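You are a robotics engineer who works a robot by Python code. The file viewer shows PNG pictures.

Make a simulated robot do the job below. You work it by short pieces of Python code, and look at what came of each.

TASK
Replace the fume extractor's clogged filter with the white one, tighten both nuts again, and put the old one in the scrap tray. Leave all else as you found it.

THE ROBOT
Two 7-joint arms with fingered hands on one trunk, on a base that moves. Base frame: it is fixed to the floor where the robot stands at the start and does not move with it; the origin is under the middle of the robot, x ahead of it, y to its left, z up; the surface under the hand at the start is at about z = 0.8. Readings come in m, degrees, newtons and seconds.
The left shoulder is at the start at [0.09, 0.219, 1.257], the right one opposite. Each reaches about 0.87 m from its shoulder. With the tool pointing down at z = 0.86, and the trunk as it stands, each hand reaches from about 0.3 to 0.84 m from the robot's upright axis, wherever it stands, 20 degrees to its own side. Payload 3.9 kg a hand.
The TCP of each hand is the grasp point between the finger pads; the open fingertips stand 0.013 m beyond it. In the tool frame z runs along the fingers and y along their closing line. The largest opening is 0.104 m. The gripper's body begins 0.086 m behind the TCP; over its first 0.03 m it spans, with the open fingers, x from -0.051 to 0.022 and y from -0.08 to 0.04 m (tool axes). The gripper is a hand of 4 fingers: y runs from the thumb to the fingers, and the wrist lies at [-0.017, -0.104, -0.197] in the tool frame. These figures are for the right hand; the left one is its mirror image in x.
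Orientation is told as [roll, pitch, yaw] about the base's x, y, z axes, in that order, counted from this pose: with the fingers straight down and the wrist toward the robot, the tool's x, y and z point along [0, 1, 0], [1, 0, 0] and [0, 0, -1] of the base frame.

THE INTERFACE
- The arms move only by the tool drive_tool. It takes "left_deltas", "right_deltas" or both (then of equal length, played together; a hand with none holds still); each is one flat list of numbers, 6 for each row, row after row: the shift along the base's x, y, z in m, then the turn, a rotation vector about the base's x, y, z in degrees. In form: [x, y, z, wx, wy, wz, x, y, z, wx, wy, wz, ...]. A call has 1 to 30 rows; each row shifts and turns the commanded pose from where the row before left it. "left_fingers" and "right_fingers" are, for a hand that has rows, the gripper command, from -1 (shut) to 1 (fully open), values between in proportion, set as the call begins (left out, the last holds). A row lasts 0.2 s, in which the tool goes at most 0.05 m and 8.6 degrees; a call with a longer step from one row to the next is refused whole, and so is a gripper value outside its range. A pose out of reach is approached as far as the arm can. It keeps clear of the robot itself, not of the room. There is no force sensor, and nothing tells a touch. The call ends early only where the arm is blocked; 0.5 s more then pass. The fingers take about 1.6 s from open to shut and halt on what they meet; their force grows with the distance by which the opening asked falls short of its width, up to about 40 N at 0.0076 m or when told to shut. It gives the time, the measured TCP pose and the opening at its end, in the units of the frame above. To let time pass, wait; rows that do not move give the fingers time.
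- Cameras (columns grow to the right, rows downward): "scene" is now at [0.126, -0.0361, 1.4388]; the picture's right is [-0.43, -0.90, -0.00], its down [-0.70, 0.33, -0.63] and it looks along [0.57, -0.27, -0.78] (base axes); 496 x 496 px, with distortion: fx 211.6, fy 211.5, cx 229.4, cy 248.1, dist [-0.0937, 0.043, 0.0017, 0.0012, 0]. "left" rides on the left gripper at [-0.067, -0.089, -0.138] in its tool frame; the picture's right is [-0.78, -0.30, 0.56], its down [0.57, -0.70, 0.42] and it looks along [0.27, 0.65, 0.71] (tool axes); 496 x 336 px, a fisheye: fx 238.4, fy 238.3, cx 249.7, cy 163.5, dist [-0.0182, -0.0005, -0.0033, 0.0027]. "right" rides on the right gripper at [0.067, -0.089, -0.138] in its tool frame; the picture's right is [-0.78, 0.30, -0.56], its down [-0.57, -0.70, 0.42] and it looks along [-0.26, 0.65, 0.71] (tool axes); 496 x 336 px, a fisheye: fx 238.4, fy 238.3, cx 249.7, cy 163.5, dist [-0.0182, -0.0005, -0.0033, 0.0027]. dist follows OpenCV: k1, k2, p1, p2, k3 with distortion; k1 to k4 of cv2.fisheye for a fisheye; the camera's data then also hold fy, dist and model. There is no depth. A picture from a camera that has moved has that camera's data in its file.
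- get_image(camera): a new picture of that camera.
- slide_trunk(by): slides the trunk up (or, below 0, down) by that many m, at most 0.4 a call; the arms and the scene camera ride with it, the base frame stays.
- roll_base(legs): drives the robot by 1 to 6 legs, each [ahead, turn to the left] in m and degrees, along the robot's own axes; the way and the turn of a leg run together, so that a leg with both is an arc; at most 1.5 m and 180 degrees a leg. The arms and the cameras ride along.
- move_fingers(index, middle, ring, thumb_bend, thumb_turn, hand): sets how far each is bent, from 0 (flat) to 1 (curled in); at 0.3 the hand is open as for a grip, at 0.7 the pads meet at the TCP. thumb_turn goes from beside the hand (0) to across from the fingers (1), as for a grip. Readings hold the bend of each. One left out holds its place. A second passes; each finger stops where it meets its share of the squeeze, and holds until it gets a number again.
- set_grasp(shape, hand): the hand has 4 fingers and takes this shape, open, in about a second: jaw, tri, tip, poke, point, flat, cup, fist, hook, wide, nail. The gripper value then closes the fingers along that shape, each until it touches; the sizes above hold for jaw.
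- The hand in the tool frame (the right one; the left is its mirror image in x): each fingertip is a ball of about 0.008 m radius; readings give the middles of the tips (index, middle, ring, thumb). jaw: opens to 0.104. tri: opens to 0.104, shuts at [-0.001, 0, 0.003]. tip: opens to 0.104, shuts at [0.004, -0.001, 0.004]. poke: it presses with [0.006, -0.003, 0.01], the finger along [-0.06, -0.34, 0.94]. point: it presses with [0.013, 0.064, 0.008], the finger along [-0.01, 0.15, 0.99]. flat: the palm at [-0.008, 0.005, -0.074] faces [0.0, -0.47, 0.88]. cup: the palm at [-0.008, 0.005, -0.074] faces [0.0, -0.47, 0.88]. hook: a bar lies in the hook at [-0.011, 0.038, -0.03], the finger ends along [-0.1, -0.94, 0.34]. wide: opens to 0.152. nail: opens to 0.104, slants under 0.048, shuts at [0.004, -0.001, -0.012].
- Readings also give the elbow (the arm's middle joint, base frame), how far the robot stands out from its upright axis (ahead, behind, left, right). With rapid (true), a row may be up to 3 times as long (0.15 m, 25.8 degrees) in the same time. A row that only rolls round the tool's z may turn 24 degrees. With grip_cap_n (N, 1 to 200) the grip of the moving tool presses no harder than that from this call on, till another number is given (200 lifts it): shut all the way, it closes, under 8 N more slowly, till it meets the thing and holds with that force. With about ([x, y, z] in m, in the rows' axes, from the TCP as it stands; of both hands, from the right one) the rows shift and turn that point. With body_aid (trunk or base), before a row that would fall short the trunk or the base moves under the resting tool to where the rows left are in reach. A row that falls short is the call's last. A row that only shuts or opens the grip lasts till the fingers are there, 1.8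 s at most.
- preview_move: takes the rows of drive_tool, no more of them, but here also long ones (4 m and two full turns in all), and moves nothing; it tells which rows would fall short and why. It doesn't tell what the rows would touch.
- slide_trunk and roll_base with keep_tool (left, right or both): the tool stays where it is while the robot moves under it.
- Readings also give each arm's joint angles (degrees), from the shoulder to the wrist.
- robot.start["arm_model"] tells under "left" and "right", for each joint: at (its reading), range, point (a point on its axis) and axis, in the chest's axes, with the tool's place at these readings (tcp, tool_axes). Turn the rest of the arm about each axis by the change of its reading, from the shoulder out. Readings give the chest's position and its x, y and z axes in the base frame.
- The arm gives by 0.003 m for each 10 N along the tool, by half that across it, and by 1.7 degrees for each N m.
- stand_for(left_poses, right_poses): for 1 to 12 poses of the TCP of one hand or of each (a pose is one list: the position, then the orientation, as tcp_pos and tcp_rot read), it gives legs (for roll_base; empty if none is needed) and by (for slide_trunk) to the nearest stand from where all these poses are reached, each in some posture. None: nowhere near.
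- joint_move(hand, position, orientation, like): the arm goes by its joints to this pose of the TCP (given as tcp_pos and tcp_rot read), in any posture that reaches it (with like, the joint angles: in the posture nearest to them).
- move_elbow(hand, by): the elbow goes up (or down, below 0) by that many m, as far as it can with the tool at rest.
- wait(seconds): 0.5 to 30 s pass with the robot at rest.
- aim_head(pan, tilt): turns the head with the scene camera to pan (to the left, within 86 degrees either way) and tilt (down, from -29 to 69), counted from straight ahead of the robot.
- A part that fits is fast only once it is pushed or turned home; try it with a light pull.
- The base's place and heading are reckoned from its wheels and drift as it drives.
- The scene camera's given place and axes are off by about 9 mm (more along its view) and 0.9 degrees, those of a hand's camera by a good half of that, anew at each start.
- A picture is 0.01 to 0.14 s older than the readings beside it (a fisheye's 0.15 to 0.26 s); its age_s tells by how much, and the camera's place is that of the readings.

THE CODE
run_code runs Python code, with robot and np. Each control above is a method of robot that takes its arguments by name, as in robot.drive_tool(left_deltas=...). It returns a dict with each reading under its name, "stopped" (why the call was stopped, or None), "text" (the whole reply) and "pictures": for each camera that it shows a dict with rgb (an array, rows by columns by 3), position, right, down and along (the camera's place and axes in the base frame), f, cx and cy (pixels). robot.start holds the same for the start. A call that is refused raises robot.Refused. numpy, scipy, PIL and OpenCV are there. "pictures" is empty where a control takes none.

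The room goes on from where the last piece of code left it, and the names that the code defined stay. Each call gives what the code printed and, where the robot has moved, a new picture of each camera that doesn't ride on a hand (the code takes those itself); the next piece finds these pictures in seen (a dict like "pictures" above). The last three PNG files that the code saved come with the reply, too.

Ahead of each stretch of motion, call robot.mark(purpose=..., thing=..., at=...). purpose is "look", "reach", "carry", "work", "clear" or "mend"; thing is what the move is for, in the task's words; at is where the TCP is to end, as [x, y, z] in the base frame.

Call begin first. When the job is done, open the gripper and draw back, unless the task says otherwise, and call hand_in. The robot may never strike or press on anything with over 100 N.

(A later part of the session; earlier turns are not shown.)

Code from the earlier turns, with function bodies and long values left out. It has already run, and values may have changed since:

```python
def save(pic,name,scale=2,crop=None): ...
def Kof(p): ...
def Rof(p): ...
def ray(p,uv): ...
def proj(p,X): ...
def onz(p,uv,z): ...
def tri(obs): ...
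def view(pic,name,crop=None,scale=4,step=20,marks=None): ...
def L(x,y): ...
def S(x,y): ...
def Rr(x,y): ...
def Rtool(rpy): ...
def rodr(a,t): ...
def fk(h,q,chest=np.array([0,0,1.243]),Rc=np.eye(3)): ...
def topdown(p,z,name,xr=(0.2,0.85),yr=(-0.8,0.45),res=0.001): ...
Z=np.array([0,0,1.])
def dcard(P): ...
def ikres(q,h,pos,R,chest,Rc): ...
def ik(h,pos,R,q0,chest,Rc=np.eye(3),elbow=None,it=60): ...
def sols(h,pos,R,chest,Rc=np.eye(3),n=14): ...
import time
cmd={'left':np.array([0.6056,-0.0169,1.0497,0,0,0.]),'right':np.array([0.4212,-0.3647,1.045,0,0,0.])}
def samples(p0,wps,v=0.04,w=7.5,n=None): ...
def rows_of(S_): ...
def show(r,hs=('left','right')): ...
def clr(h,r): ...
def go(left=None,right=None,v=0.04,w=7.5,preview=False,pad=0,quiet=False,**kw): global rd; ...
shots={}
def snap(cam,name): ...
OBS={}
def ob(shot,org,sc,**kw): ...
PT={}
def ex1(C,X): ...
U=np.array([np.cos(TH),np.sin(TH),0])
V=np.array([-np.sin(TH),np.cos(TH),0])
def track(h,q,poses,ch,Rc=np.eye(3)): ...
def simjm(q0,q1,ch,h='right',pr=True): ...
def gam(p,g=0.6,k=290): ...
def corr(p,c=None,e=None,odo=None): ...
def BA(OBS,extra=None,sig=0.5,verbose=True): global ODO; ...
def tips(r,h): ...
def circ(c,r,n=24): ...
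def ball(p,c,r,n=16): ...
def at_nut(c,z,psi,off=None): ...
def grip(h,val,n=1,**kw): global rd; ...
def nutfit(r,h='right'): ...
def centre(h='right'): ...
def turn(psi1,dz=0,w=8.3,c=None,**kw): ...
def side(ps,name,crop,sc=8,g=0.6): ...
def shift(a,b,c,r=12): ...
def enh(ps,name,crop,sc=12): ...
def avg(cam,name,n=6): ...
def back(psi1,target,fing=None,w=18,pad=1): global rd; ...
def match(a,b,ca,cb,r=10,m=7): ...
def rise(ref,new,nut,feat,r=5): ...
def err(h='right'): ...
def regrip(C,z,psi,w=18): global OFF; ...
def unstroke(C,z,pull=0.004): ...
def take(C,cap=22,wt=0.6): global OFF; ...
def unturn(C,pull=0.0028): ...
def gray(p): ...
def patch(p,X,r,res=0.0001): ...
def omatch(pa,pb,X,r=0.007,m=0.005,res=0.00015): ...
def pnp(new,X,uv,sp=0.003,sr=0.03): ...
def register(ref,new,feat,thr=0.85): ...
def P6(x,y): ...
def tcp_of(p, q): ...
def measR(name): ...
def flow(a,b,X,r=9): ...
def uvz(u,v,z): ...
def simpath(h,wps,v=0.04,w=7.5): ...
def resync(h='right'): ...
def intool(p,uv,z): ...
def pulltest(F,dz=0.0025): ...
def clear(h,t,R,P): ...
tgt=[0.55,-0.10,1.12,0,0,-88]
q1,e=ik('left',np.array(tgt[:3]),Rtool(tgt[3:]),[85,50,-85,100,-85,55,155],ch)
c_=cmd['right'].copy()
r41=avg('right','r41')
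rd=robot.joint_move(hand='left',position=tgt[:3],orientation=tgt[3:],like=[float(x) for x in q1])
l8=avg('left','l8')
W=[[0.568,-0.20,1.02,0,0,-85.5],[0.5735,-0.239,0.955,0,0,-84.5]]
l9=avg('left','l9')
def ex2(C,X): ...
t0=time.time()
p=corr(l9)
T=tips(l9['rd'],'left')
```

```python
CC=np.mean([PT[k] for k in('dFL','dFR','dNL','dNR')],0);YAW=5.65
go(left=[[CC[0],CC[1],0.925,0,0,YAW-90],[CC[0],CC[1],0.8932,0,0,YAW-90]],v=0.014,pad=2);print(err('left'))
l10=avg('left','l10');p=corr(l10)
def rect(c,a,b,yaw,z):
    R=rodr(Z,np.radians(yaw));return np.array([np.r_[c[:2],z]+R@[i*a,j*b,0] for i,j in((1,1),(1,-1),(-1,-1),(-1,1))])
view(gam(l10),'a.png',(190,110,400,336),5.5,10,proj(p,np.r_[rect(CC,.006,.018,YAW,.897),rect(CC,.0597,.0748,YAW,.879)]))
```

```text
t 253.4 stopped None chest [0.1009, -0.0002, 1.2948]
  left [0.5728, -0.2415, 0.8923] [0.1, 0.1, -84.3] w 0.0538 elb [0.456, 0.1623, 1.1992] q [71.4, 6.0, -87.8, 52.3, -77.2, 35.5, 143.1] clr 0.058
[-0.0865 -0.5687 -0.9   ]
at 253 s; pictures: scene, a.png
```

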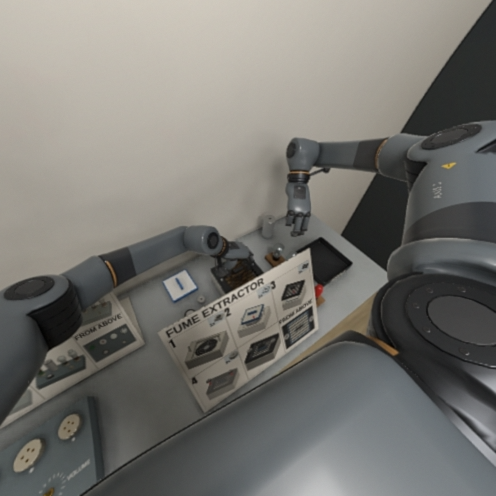

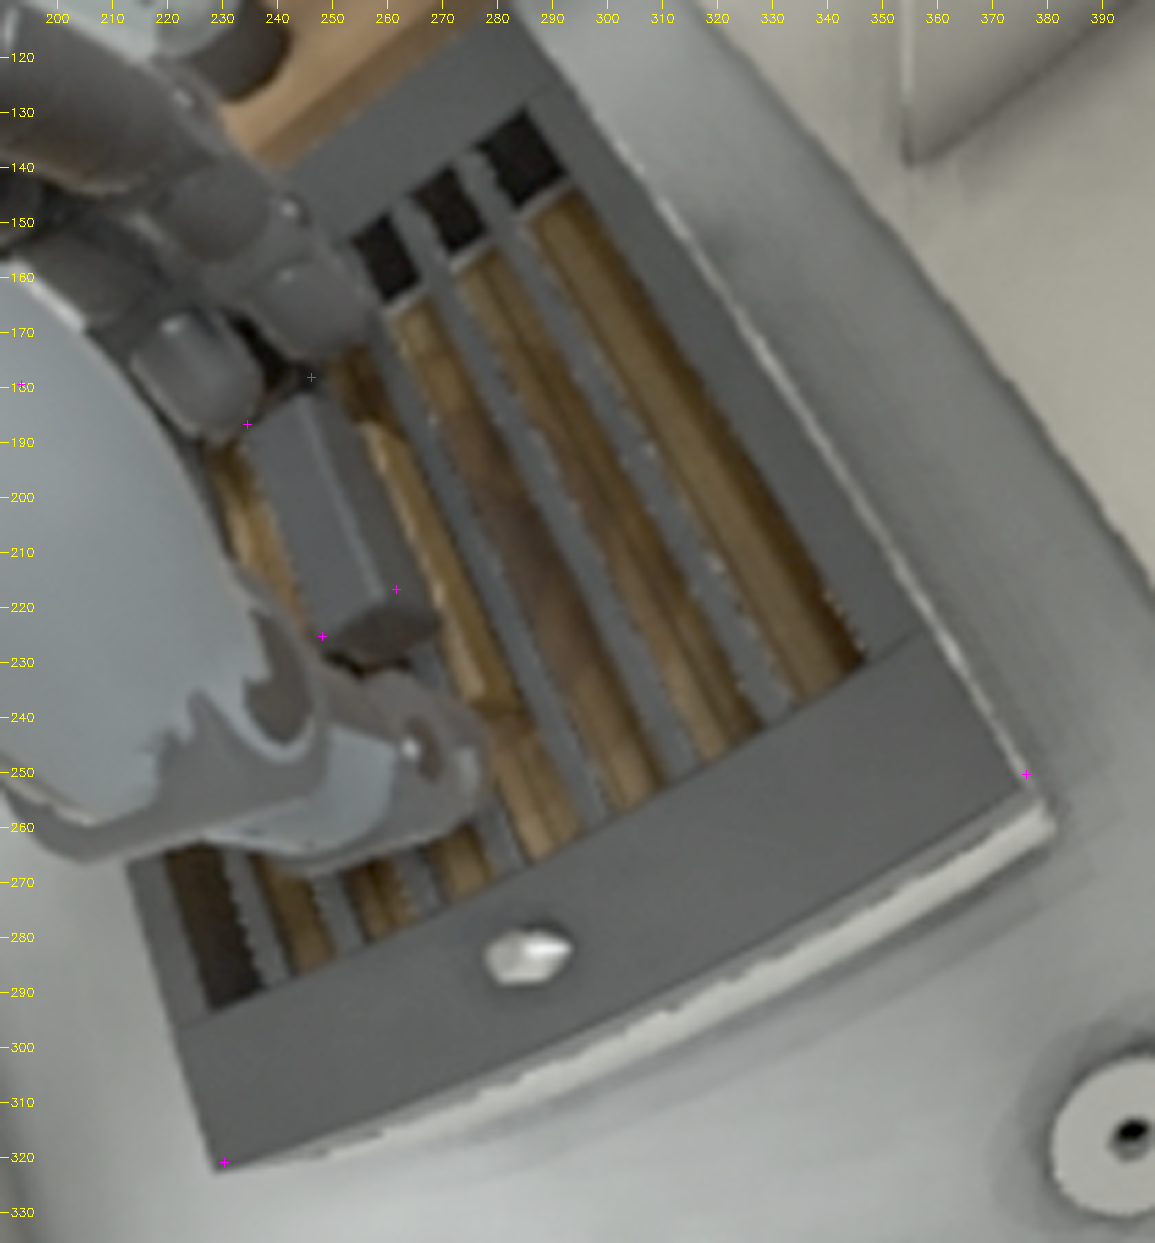

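```python
c_=cmd['left'].copy();c_[:3]+=U*0.0009
go(left=[c_],quiet=True);grip('left',-1,n=2,grip_cap_n=12);show(rd,['left']);print(rd['left_fingertips'])
l11=avg('left','l11');COV=np.r_[rd['left_tcp_pos'],rd['left_tcp_rot']]
side([l10,l11],'a.png',(205,140,305,290),7)
```

```text
t 255.8 stopped None chest [0.101, -0.0001, 1.2948]
  left [0.5737, -0.2404, 0.8926] [0.1, 0.1, -84.3] w 0.0295 elb [0.456, 0.1623, 1.1992] q [71.4, 6.0, -87.7, 52.0, -77.0, 35.7, 142.7] clr 0.060
[[-0.0096, 0.0257, 0.0041], [0.0108, 0.0115, 0.0043], [0.0298, -0.0074, -0.0533], [0.0008, -0.027, 0.002]]
at 256 s; pictures: scene, a.png
```

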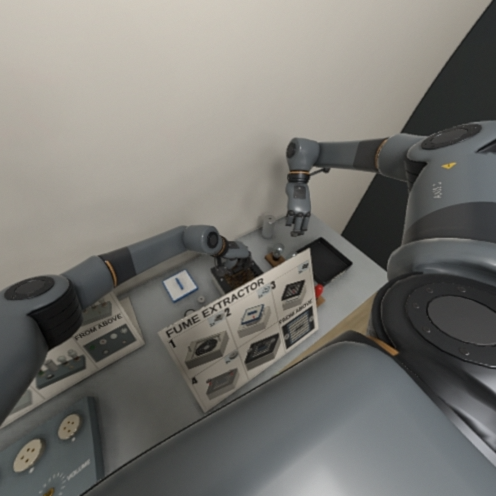

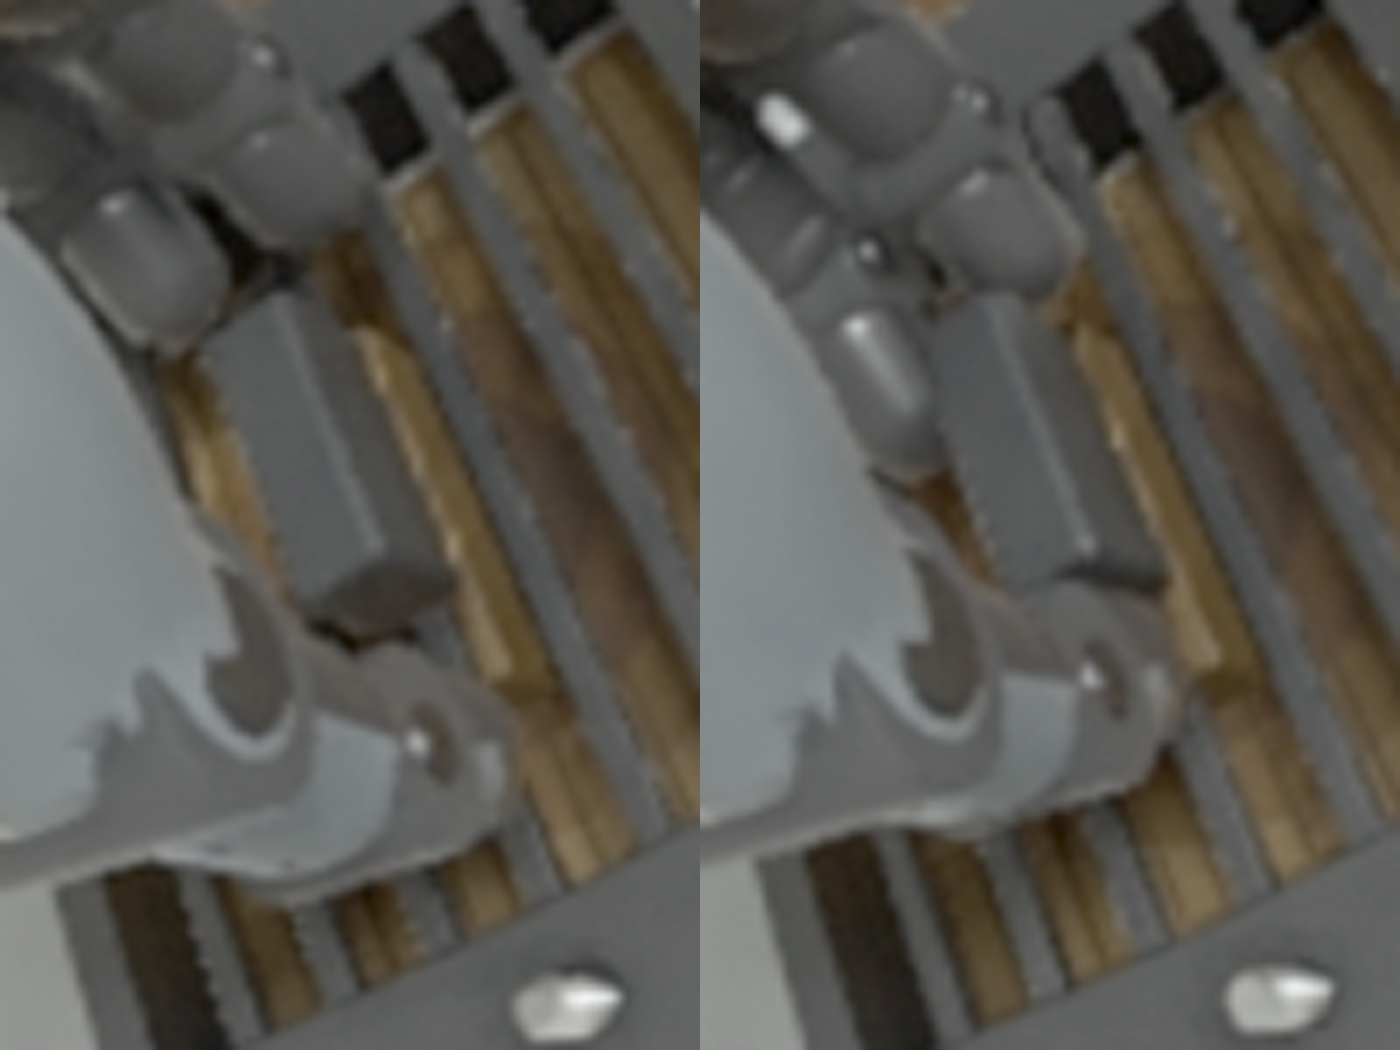

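```python
robot.mark(purpose='carry',thing="the extractor's cover: lift it off the studs",at=[0.574,-0.24,0.95])
resync('left');c_=cmd['left'].copy();c_[2]+=0.011
go(left=[c_],v=0.004,pad=2);print(err('left'),rd['left_fingertips'])
l12=avg('left','l12');side([l11,l12],'a.png',(200,100,420,336),3.6)
```

```text
t 257.7 stopped None chest [0.1008, 0.0002, 1.2948]
  left [0.5742, -0.2392, 0.9026] [0.0, 0.4, -84.7] w 0.0174 elb [0.4566, 0.1639, 1.2063] q [72.5, 7.1, -87.6, 53.8, -77.1, 36.3, 143.9] clr 0.055
[ 0.5  1.2 -1. ] [[-0.0092, 0.0209, 0.0037], [0.0106, 0.0021, 0.0032], [0.0298, -0.005, -0.0635], [-0.001, -0.0209, 0.0019]]
at 258 s; pictures: scene, a.png
```

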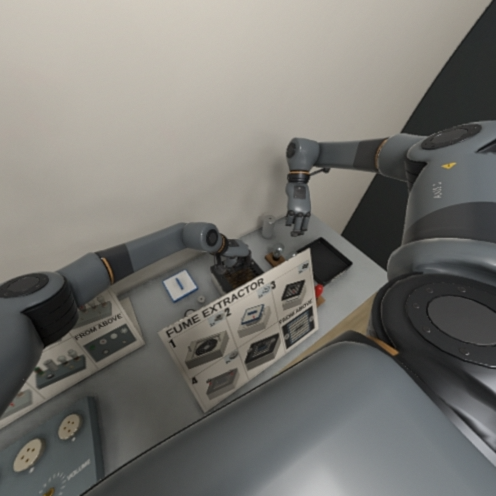

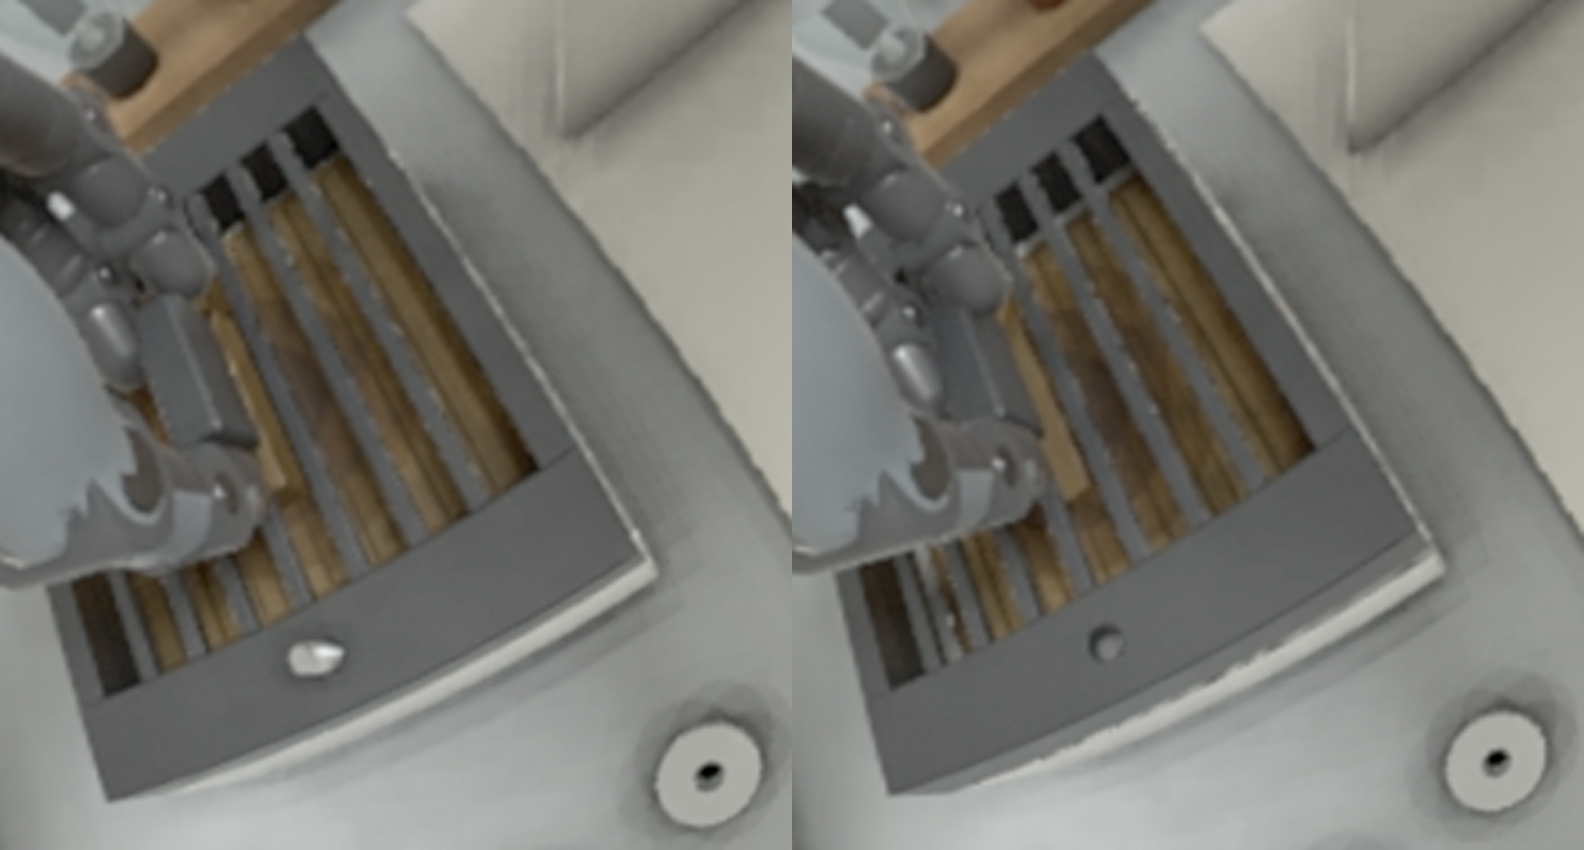

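```python
robot.mark(purpose='mend',thing="the extractor's cover: set it back and grip anew",at=[0.5737,-0.2404,0.8926])
c_=cmd['left'].copy();c_[2]-=0.0095
go(left=[c_],v=0.005,quiet=True);grip('left',0.0,n=1);show(rd,['left']);print(rd['left_fingertips'])
c_[2]=0.92;go(left=[c_],v=0.012,quiet=True)
rd=robot.set_grasp(shape='tip',hand='left');print(rd['left_fingertips'])
grip('left',0.0,n=2);show(rd,['left']);print(rd['left_fingertips'],rd['left_bend'])
l13=avg('left','l13');p=corr(l13);T=tips(rd,'left')
view(gam(l13),'a.png',(190,110,400,336),5.5,10,np.r_[proj(p,np.r_[rect(CC,.006,.018,YAW,.897),rect(CC,.0597,.0748,YAW,.879)]),ball(p,T[0],.008),ball(p,T[3],.008)])
```

```text
t 260.3 stopped None chest [0.1009, -0.0002, 1.2952]
  left [0.5735, -0.2411, 0.8949] [-0.1, 0.0, -84.4] w 0.0532 elb [0.4533, 0.1617, 1.1992] q [71.4, 6.2, -87.6, 52.4, -76.9, 35.6, 142.7] clr 0.058
[[-0.0103, 0.0335, 0.0047], [0.0113, 0.0331, 0.0036], [0.03, -0.0065, -0.0538], [0.0005, -0.035, 0.0035]]
[[-0.0115, 0.0565, 0.005], [0.0107, -0.0042, -0.0422], [0.03, -0.0065, -0.0538], [0.0005, -0.0594, 0.0008]]
t 264.6 stopped None chest [0.1007, 0.0002, 1.2953]
  left [0.5732, -0.2407, 0.9201] [0.0, 0.0, -84.5] w 0.0511 elb [0.4575, 0.1684, 1.2159] q [74.3, 8.5, -87.3, 56.4, -77.3, 36.7, 146.3] clr 0.049
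[[-0.0098, 0.0317, 0.0044], [0.01, -0.003, -0.0464], [0.03, -0.0065, -0.0538], [0.0001, -0.0348, 0.0028]] [0.51, 0.93, 0.95, 0.5, 1.0]
at 265 s; pictures: scene, a.png
```

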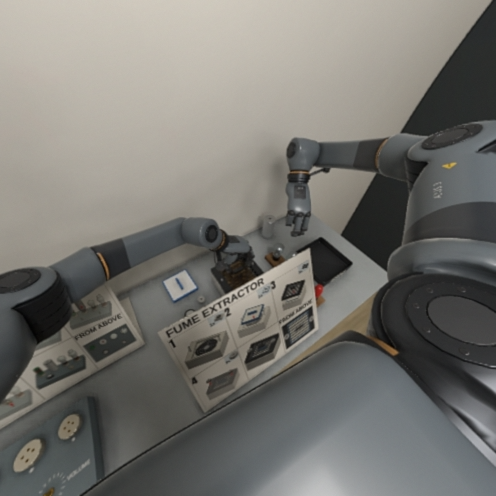

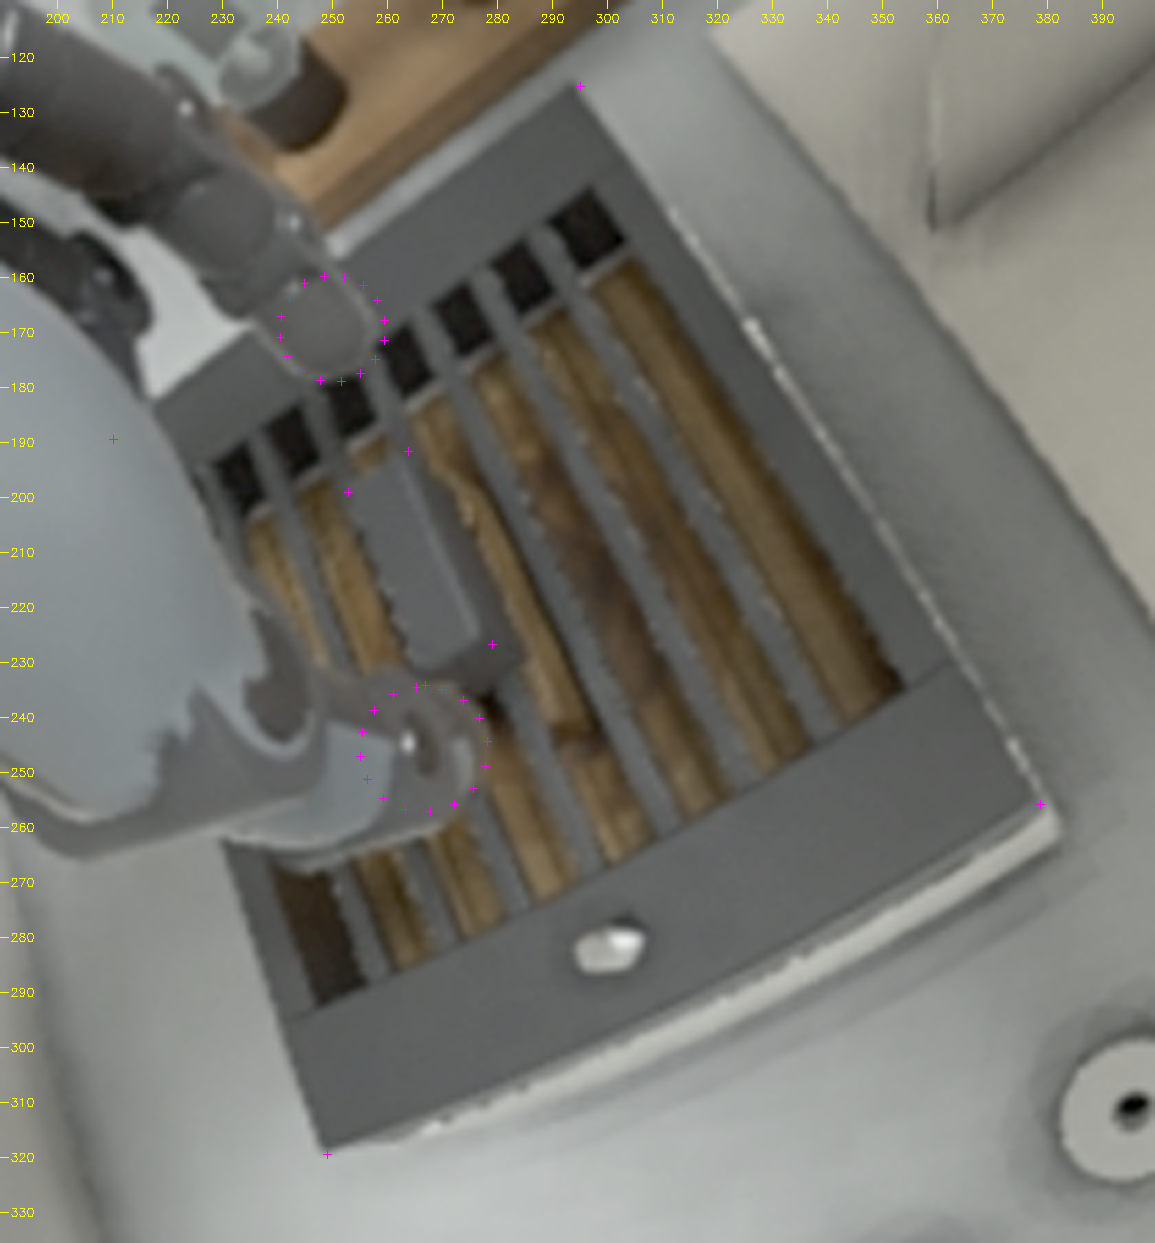

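```python
rot=[0,-2.2,YAW-90+10.5];m_=np.array([-0.0048,0,0.003])
tc=np.r_[CC[:2],0.8895]+U*0.0004-Rtool(rot)@m_;print(tc,Rtool(rot)@[-0.0085,0.046,0.0018])
resync('left')
robot.mark(purpose='reach',thing="the extractor's cover, by its handle",at=list(tc))
go(left=[[tc[0],tc[1],0.912]+rot,list(tc)+rot],v=0.012,w=6,pad=2,left_fingers=-0.08);print(err('left'),rd['left_fingertips'])
l14=avg('left','l14');p=corr(l14);T=tips(rd,'left');print(T[[0,3]]-CC,(T[[0,3]]-CC)@U)
view(gam(l14),'a.png',(200,130,330,300),7,10,np.r_[proj(p,np.r_[rect(CC,.006,.018,YAW,.897),rect(CC,.0597,.0748,YAW,.879)]),ball(p,T[0],.008),ball(p,T[3],.008)])
```

```text
[ 0.5779 -0.2394  0.8925] [ 0.0046 -0.0466 -0.    ]
t 266.3 stopped None chest [0.1007, 0.0001, 1.2953]
  left [0.5783, -0.2396, 0.8937] [-0.2, -2.2, -73.9] w 0.0472 elb [0.4614, 0.1727, 1.2153] q [74.5, 8.7, -92.4, 57.6, -83.7, 27.7, 162.7] clr 0.050
[ 0.4377 -0.1612  1.2022] [[-0.0096, 0.0316, 0.0045], [0.01, -0.003, -0.0464], [0.03, -0.0065, -0.0538], [0.0, -0.0322, 0.0031]]
[[ 0.005  -0.0318  0.0113]
 [-0.0035  0.0321  0.0102]] [0.0012 0.0003]
at 266 s; pictures: scene, a.png
```

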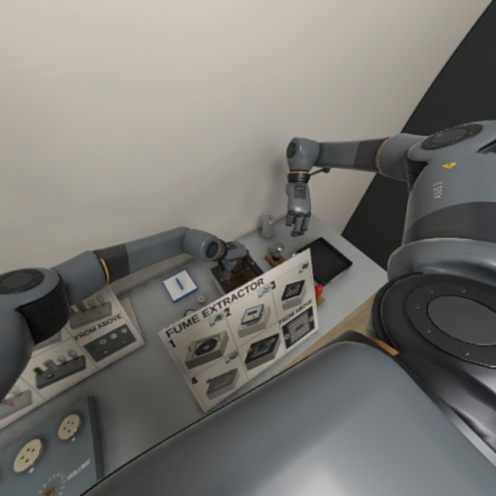

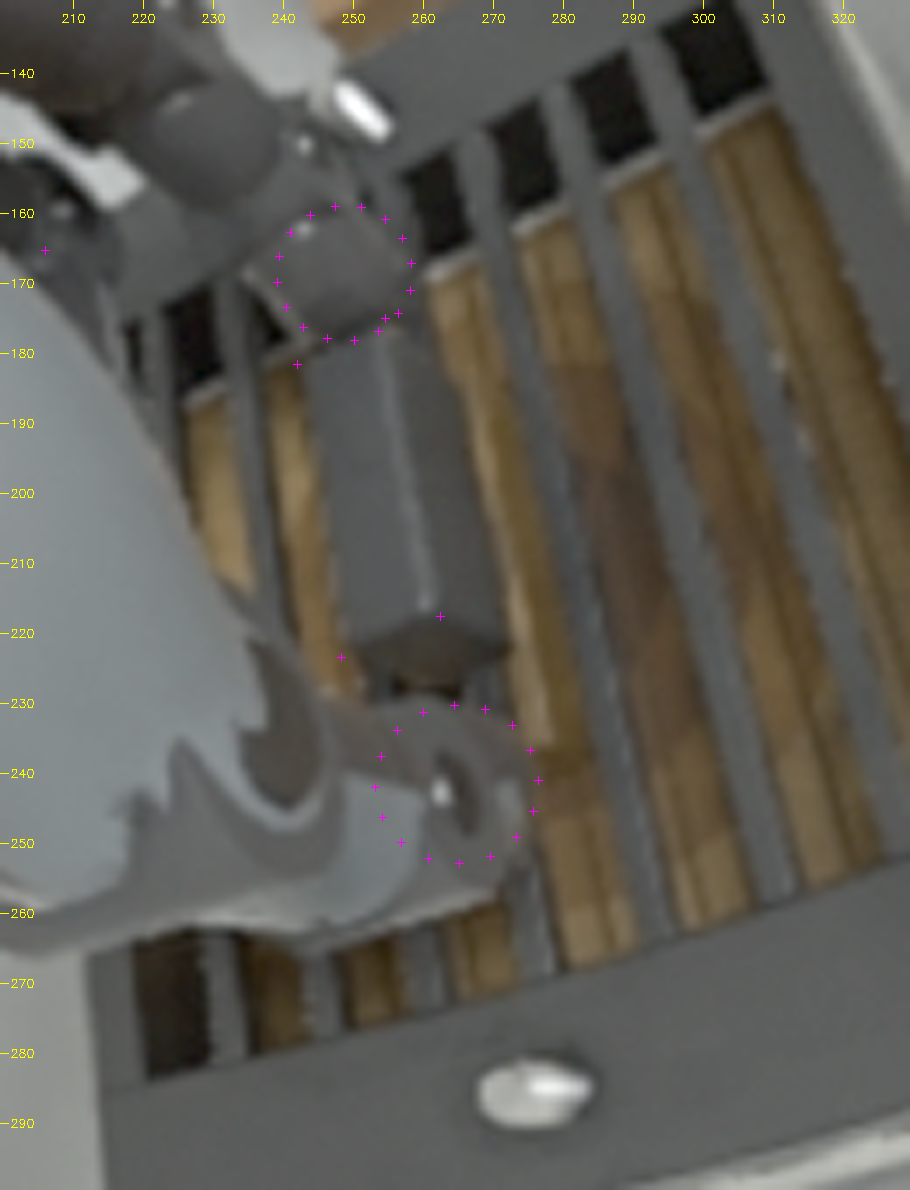

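```python
grip('left',-1,n=1,grip_cap_n=14);print(rd['left_gripper_width'],rd['left_fingertips'],rd['time_s'])
grip('left',-1,n=4);show(rd,['left']);print(rd['left_fingertips'])
l15=avg('left','l15');COV=np.r_[rd['left_tcp_pos'],rd['left_tcp_rot']]
robot.mark(purpose='carry',thing="the extractor's cover: lift it off the studs",at=[0.578,-0.24,0.95])
c_=cmd['left'].copy();c_[2]+=0.010
go(left=[c_],v=0.004,pad=2);print(err('left'),rd['left_fingertips'])
l16=avg('left','l16');side([l15,l16],'a.png',(200,100,420,336),3.6)
```

```text
0.0303 [[-0.0096, 0.022, 0.0036], [0.0108, -0.0034, -0.0507], [0.0293, -0.0069, -0.0593], [0.0016, -0.0244, 0.0034]] 267.8
t 268.8 stopped None chest [0.1007, 0.0002, 1.2953]
  left [0.5786, -0.2394, 0.8938] [-0.2, -2.2, -73.8] w 0.0304 elb [0.4614, 0.1727, 1.2153] q [74.6, 8.8, -92.5, 57.6, -83.8, 27.7, 162.9] clr 0.051
[[-0.0096, 0.022, 0.0036], [0.0108, -0.0018, -0.0573], [0.0306, -0.0054, -0.0629], [0.0016, -0.0244, 0.0034]]
t 270.3 stopped None chest [0.1008, 0.0001, 1.2953]
  left [0.5782, -0.2397, 0.9034] [-0.3, -2.1, -73.9] w 0.0304 elb [0.4613, 0.1739, 1.2229] q [75.8, 9.5, -92.3, 59.1, -84.0, 28.2, 164.3] clr 0.045
[ 0.3377 -0.2612  0.9022] [[-0.0096, 0.022, 0.0036], [0.0108, -0.0018, -0.0573], [0.0303, -0.0037, -0.0638], [0.0, -0.0239, 0.002]]
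at 270 s; pictures: scene, a.png
```

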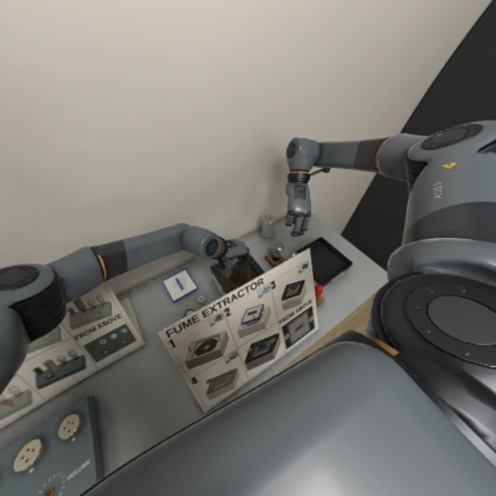

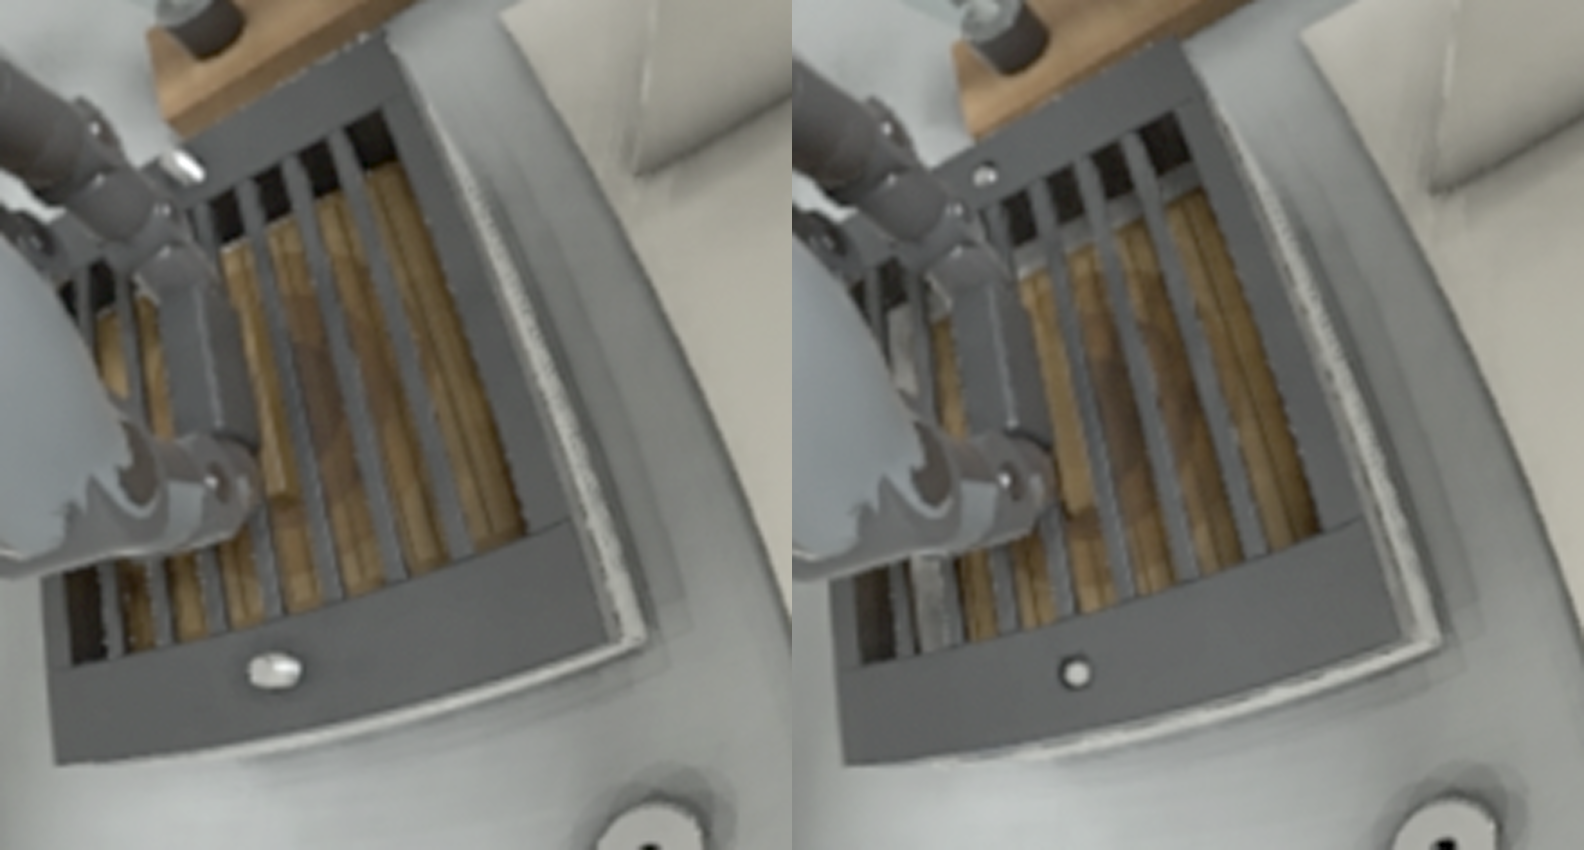

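```python
c_=cmd['left'].copy();c_[2]+=0.026
go(left=[c_],v=0.006,pad=2);print(err('left'),rd['left_fingertips'])
l17=avg('left','l17');COVUP=np.r_[rd['left_tcp_pos'],rd['left_tcp_rot']];side([l16,l17],'a.png',(200,100,420,336),3.6)
W=[[0.58,-0.225,0.99,0,-2.2,-84],[0.56,-0.08,1.10,0,-2.2,-92],[0.51,0.16,1.14,0,-2.2,-95]]
o=simpath('left',W,v=0.03);print([int(x[1][6]) for x in o]);go(left=W,preview=True);
```

```text
t 272.4 stopped None chest [0.1008, 0.0001, 1.2952]
  left [0.5779, -0.2396, 0.9291] [-0.3, -2.1, -73.9] w 0.0304 elb [0.4696, 0.1801, 1.2417] q [78.8, 11.7, -91.8, 62.7, -84.2, 29.6, 167.3] clr 0.038
[ 0.0377 -0.1612  0.6022] [[-0.0096, 0.022, 0.0036], [0.0108, -0.0018, -0.0573], [0.0303, -0.0037, -0.0638], [0.0005, -0.0235, 0.0024]]
20 of 20 min clr 0.036 end q [ 59.  94. -62. 117. -47.  62. 110.] elb [0.276  0.4936 1.351 ]
[168, 164, 158, 151, 149, 148, 147, 145, 144, 142, 140, 138, 135, 132, 128, 124, 120, 115, 111, 109]
15 every row is in reach
left fingertips at the last pose, as now bent (base frame): [[0.5, 0.139, 1.137], [0.522, 0.163, 1.197], [0.541, 0.164, 1.204], [0.513, 0.184, 1.137]]
at 272 s; pictures: scene, a.png
```

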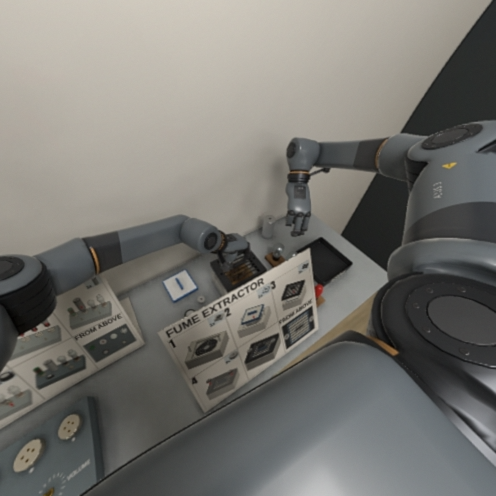

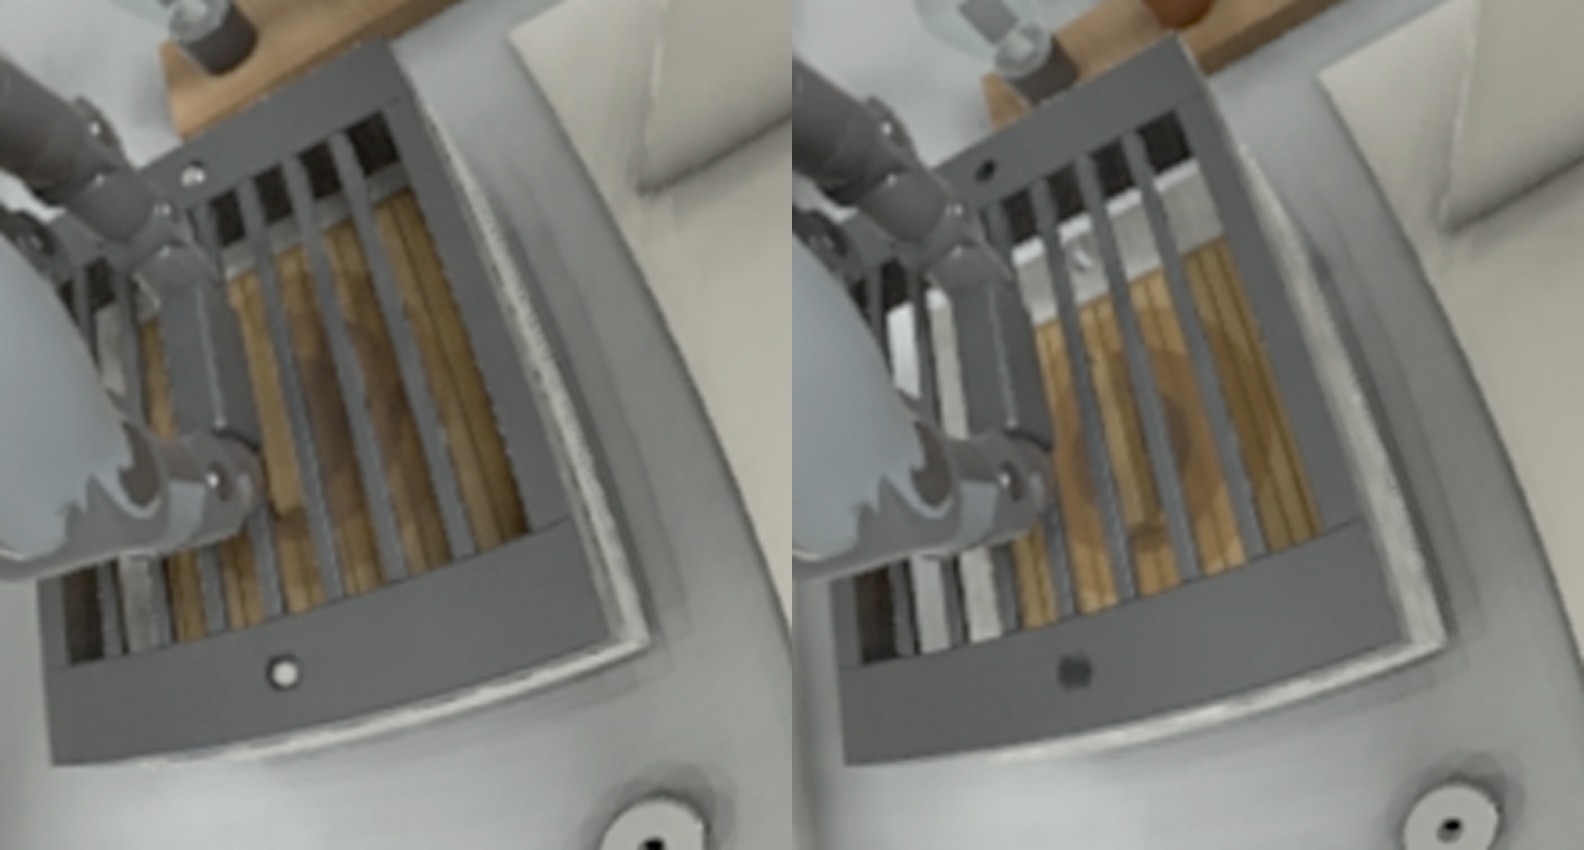

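```python
robot.mark(purpose='carry',thing="the extractor's cover: hold it aside",at=[0.51,0.16,1.14])
resync('right')
go(left=W,right=[[0.568,-0.41,1.015,0,0,158],[0.574,-0.27,0.975,0,0,183]],v=0.028,w=5,pad=2);print(err('left'),err())
l18=avg('left','l18');r42=avg('right','r42');s7=avg('scene','s7')
side([l17,l18],'a.png',(200,100,420,336),3.6);view(gam(r42),'b.png',(120,130,330,336),6,10)
```

```text
t 276.9 stopped None chest [0.0996, 0.0006, 1.2958]
  left [0.5102, 0.1601, 1.1416] [0.2, -2.1, -95.1] w 0.0297 elb [0.2792, 0.4937, 1.3486] q [58.5, 93.1, -61.5, 116.1, -47.1, 62.7, 110.1] clr 0.191
  right [0.5735, -0.2682, 0.976] [-0.1, -0.2, -176.9] w 0.0363 elb [0.4108, -0.4082, 1.3161] q [79.2, 61.5, -101.6, 75.1, -63.0, 96.1, 19.3] clr 0.106
[0.2 0.1 1.6] [-0.5  1.8  1. ]
at 277 s; pictures: scene, a.png, b.png
```

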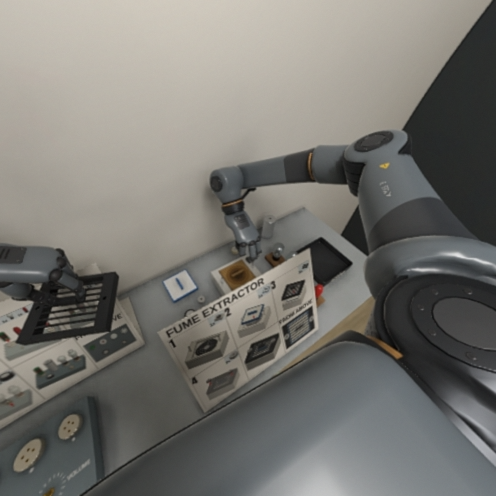

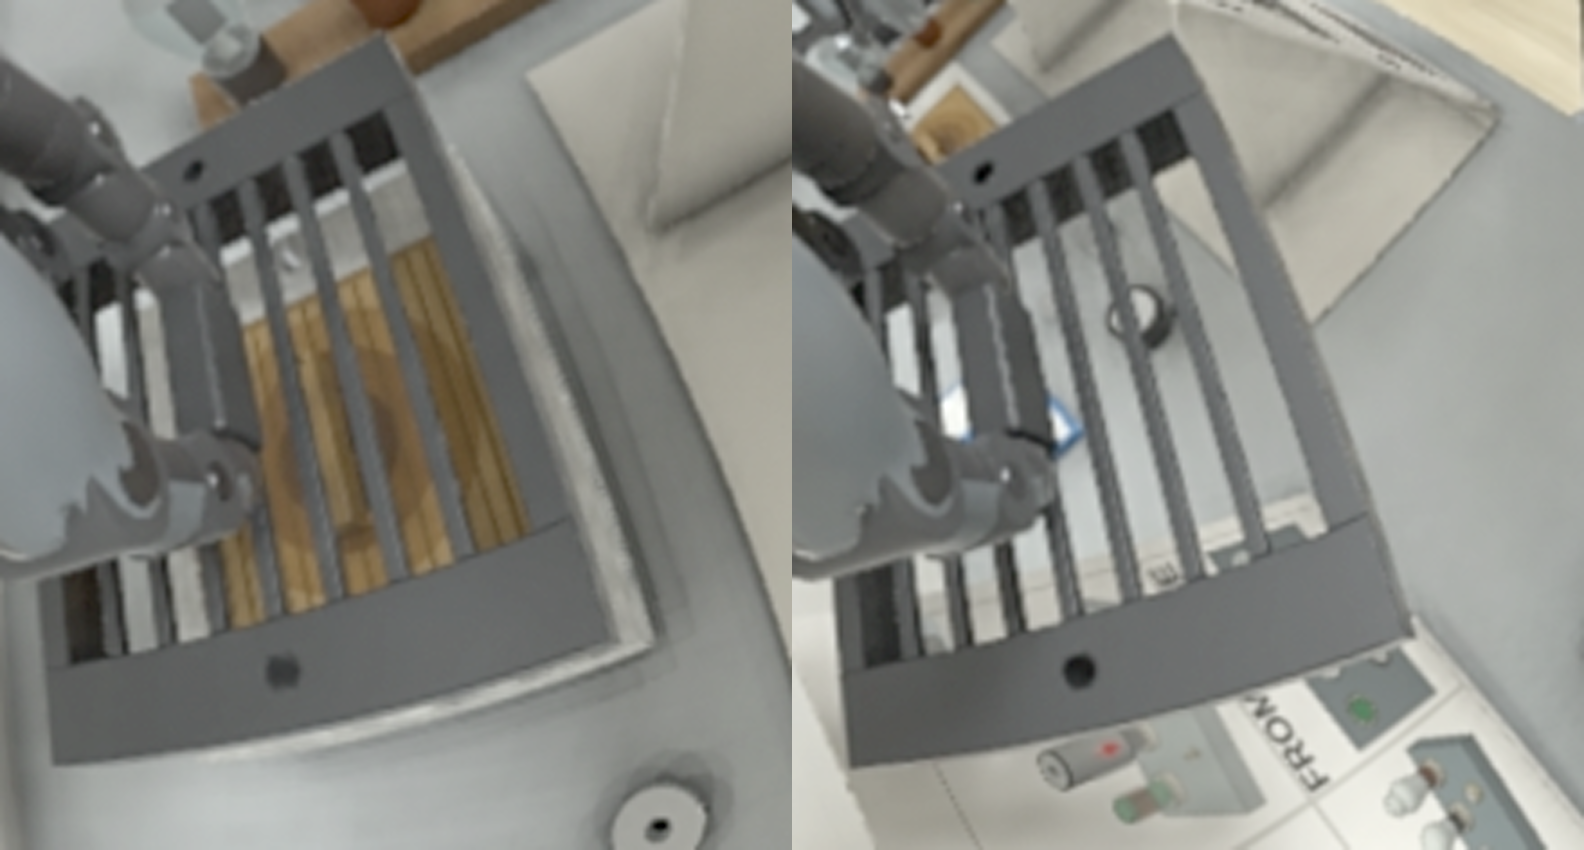

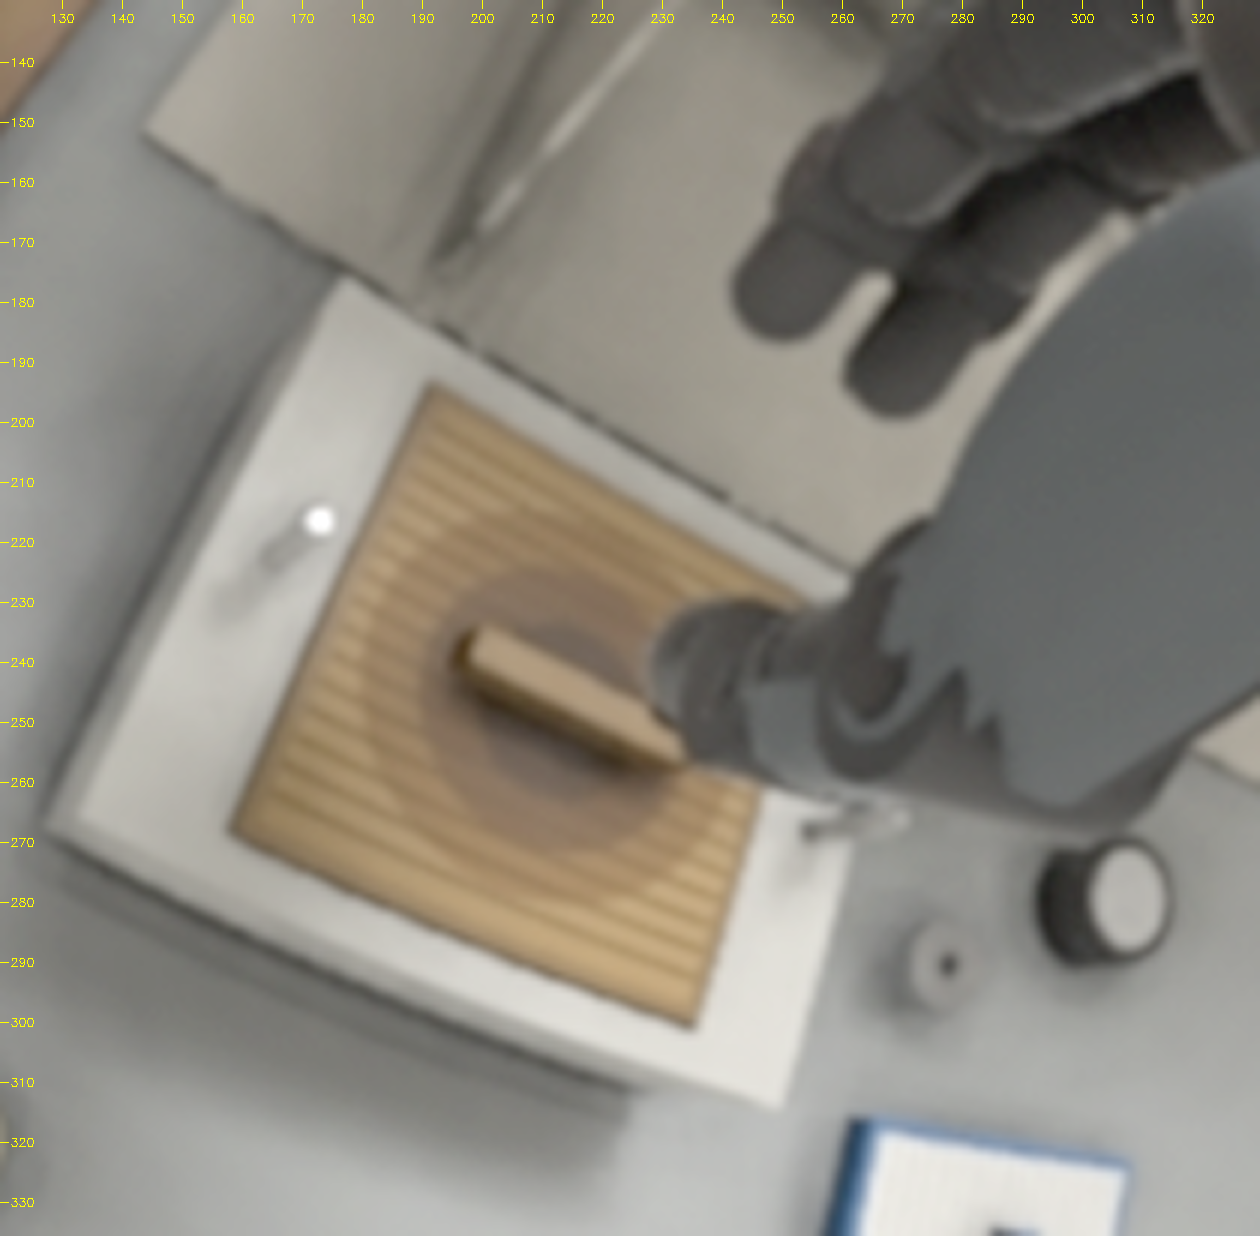

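```python
def Q(x,y,org,sc): return np.array([org[0]+(x+.5)/sc-.5,org[1]+(y+.5)/sc-.5])
q_=lambda x,y:Q(x,y,(120,130),6)
sR=2*CC-PT['sL'];sR[2]=PT['sL'][2];ZH=0.860
hs=rect(CC,.0597,.0748,YAW,ZH);print(hs,sR)
X=np.array([PT['k2'],PT['N2'],PT['plR'],PT['fNR'],PT['fNL'],PT['sL'],sR]);uv=np.array([q_(1128,897),q_(948,965),q_(143,129),q_(877,1130),q_(1128,1170),q_(893,818),q_(320,520)])
print(proj(corr(r42),X)-uv)
p42,rms=pnp(r42,X,uv,0.0007,0.003);print(rms)
for z in(0.858,0.86,0.862):
    H=np.array([onz(p42,q_(*a),z) for a in[(344,275),(77,820),(780,1108)]]);Rc=np.array([onz(p42,q_(*a),z) for a in[(430,378),(227,831),(696,1030)]])
    print(z,'housing',np.linalg.norm(H[0]-H[1]),np.linalg.norm(H[1]-H[2]),(H[0]+H[2])/2,'recess',np.linalg.norm(Rc[0]-Rc[1]),np.linalg.norm(Rc[1]-Rc[2]),(Rc[0]+Rc[2])/2,np.degrees(np.arctan2(*(Rc[1]-Rc[0])[1::-1])),np.degrees(np.arctan2(*(Rc[2]-Rc[1])[1::-1]))-90)
for z in(0.872,0.874,0.876): print('tab end',onz(p42,q_(478,640),z)-CC,(onz(p42,q_(478,640),z)-CC)@np.array([U,V]).T)
p41=corr(shots['r41']);TRAY=np.array([onz(p41,Q(x,y,(0,0),3),0.836) for x,y in[(82,408),(378,425),(402,768),(52,772)]]);print(TRAY,TRAY.mean(0))
print(tri([(p41,Q(82,408,(0,0),3)),(corr(l8),Q(829,186,(0,0),3))]),tri([(p41,Q(378,425,(0,0),3)),(corr(l8),Q(919,262,(0,0),3))]),tri([(p41,Q(52,772,(0,0),3)),(corr(l8),Q(716,287,(0,0),3))]))
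print('valve2',tri([(p41,Q(598,616,(0,0),3)),(corr(l8),Q(795,308,(0,0),3))]))
topdown(p42,ZH,'a.png',xr=(0.5,0.65),yr=(-0.33,-0.15),res=0.00015);view(gam(s7,0.8,270),'b.png',(270,220,370,320),8,10)
```

```text
[[ 0.6249 -0.1606  0.86  ]
 [ 0.6397 -0.3095  0.86  ]
 [ 0.5208 -0.3212  0.86  ]
 [ 0.5061 -0.1724  0.86  ]] [ 0.5784 -0.3048  0.8895]
[[ 0.1186 -0.3782]
 [ 0.101  -0.434 ]
 [ 0.7276  1.0862]
 [ 1.0859 -0.5583]
 [-0.5367 -0.8968]
 [ 1.6048 -0.2859]
 [-0.2613 -1.8704]]
0.7443778765252423
0.858 housing 0.1214748860994119 0.1501957129443755 [ 0.573  -0.2407  0.858 ] recess 0.10075245414644238 0.10099177909759549 [ 0.5725 -0.2403  0.858 ] 5.655406645543496 5.444006869329385
0.86 housing 0.12051729229002889 0.14901171113519765 [ 0.5737 -0.2414  0.86  ] recess 0.09995821651042765 0.10019565484864353 [ 0.5733 -0.241   0.86  ] 5.655406645543487 5.444006869329385
0.862 housing 0.1195596984806461 0.14782770932601977 [ 0.5745 -0.2422  0.862 ] recess 0.09916397887441279 0.09939953059969156 [ 0.574  -0.2417  0.862 ] 5.655406645543485 5.444006869329343
tab end [ 0.0013 -0.0241 -0.0072] [-0.0015 -0.0241]
tab end [ 0.0021 -0.0246 -0.0052] [-0.0008 -0.0247]
tab end [ 0.0029 -0.0252 -0.0032] [-0.0001 -0.0254]
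[[ 0.4356 -0.6772  0.836 ]
 [ 0.4167 -0.5164  0.836 ]
 [ 0.5824 -0.4983  0.836 ]
 [ 0.6012 -0.6607  0.836 ]] [ 0.509  -0.5882  0.836 ]
(array([ 0.44  , -0.6747,  0.8387]), [array([0.2, 1.9]), array([ 0.2, -0.8])]) (array([ 0.4175, -0.5128,  0.8215]), [array([0.8, 5.5]), array([ 1. , -2.9])]) (array([ 0.6042, -0.6617,  0.8305]), [array([0.6, 2.6]), array([ 0.6, -0.8])])
valve2 (array([ 0.5321, -0.4354,  0.9194]), [array([-0., -0.]), array([-0.,  0.])])
at 277 s; pictures: a.png, b.png
```

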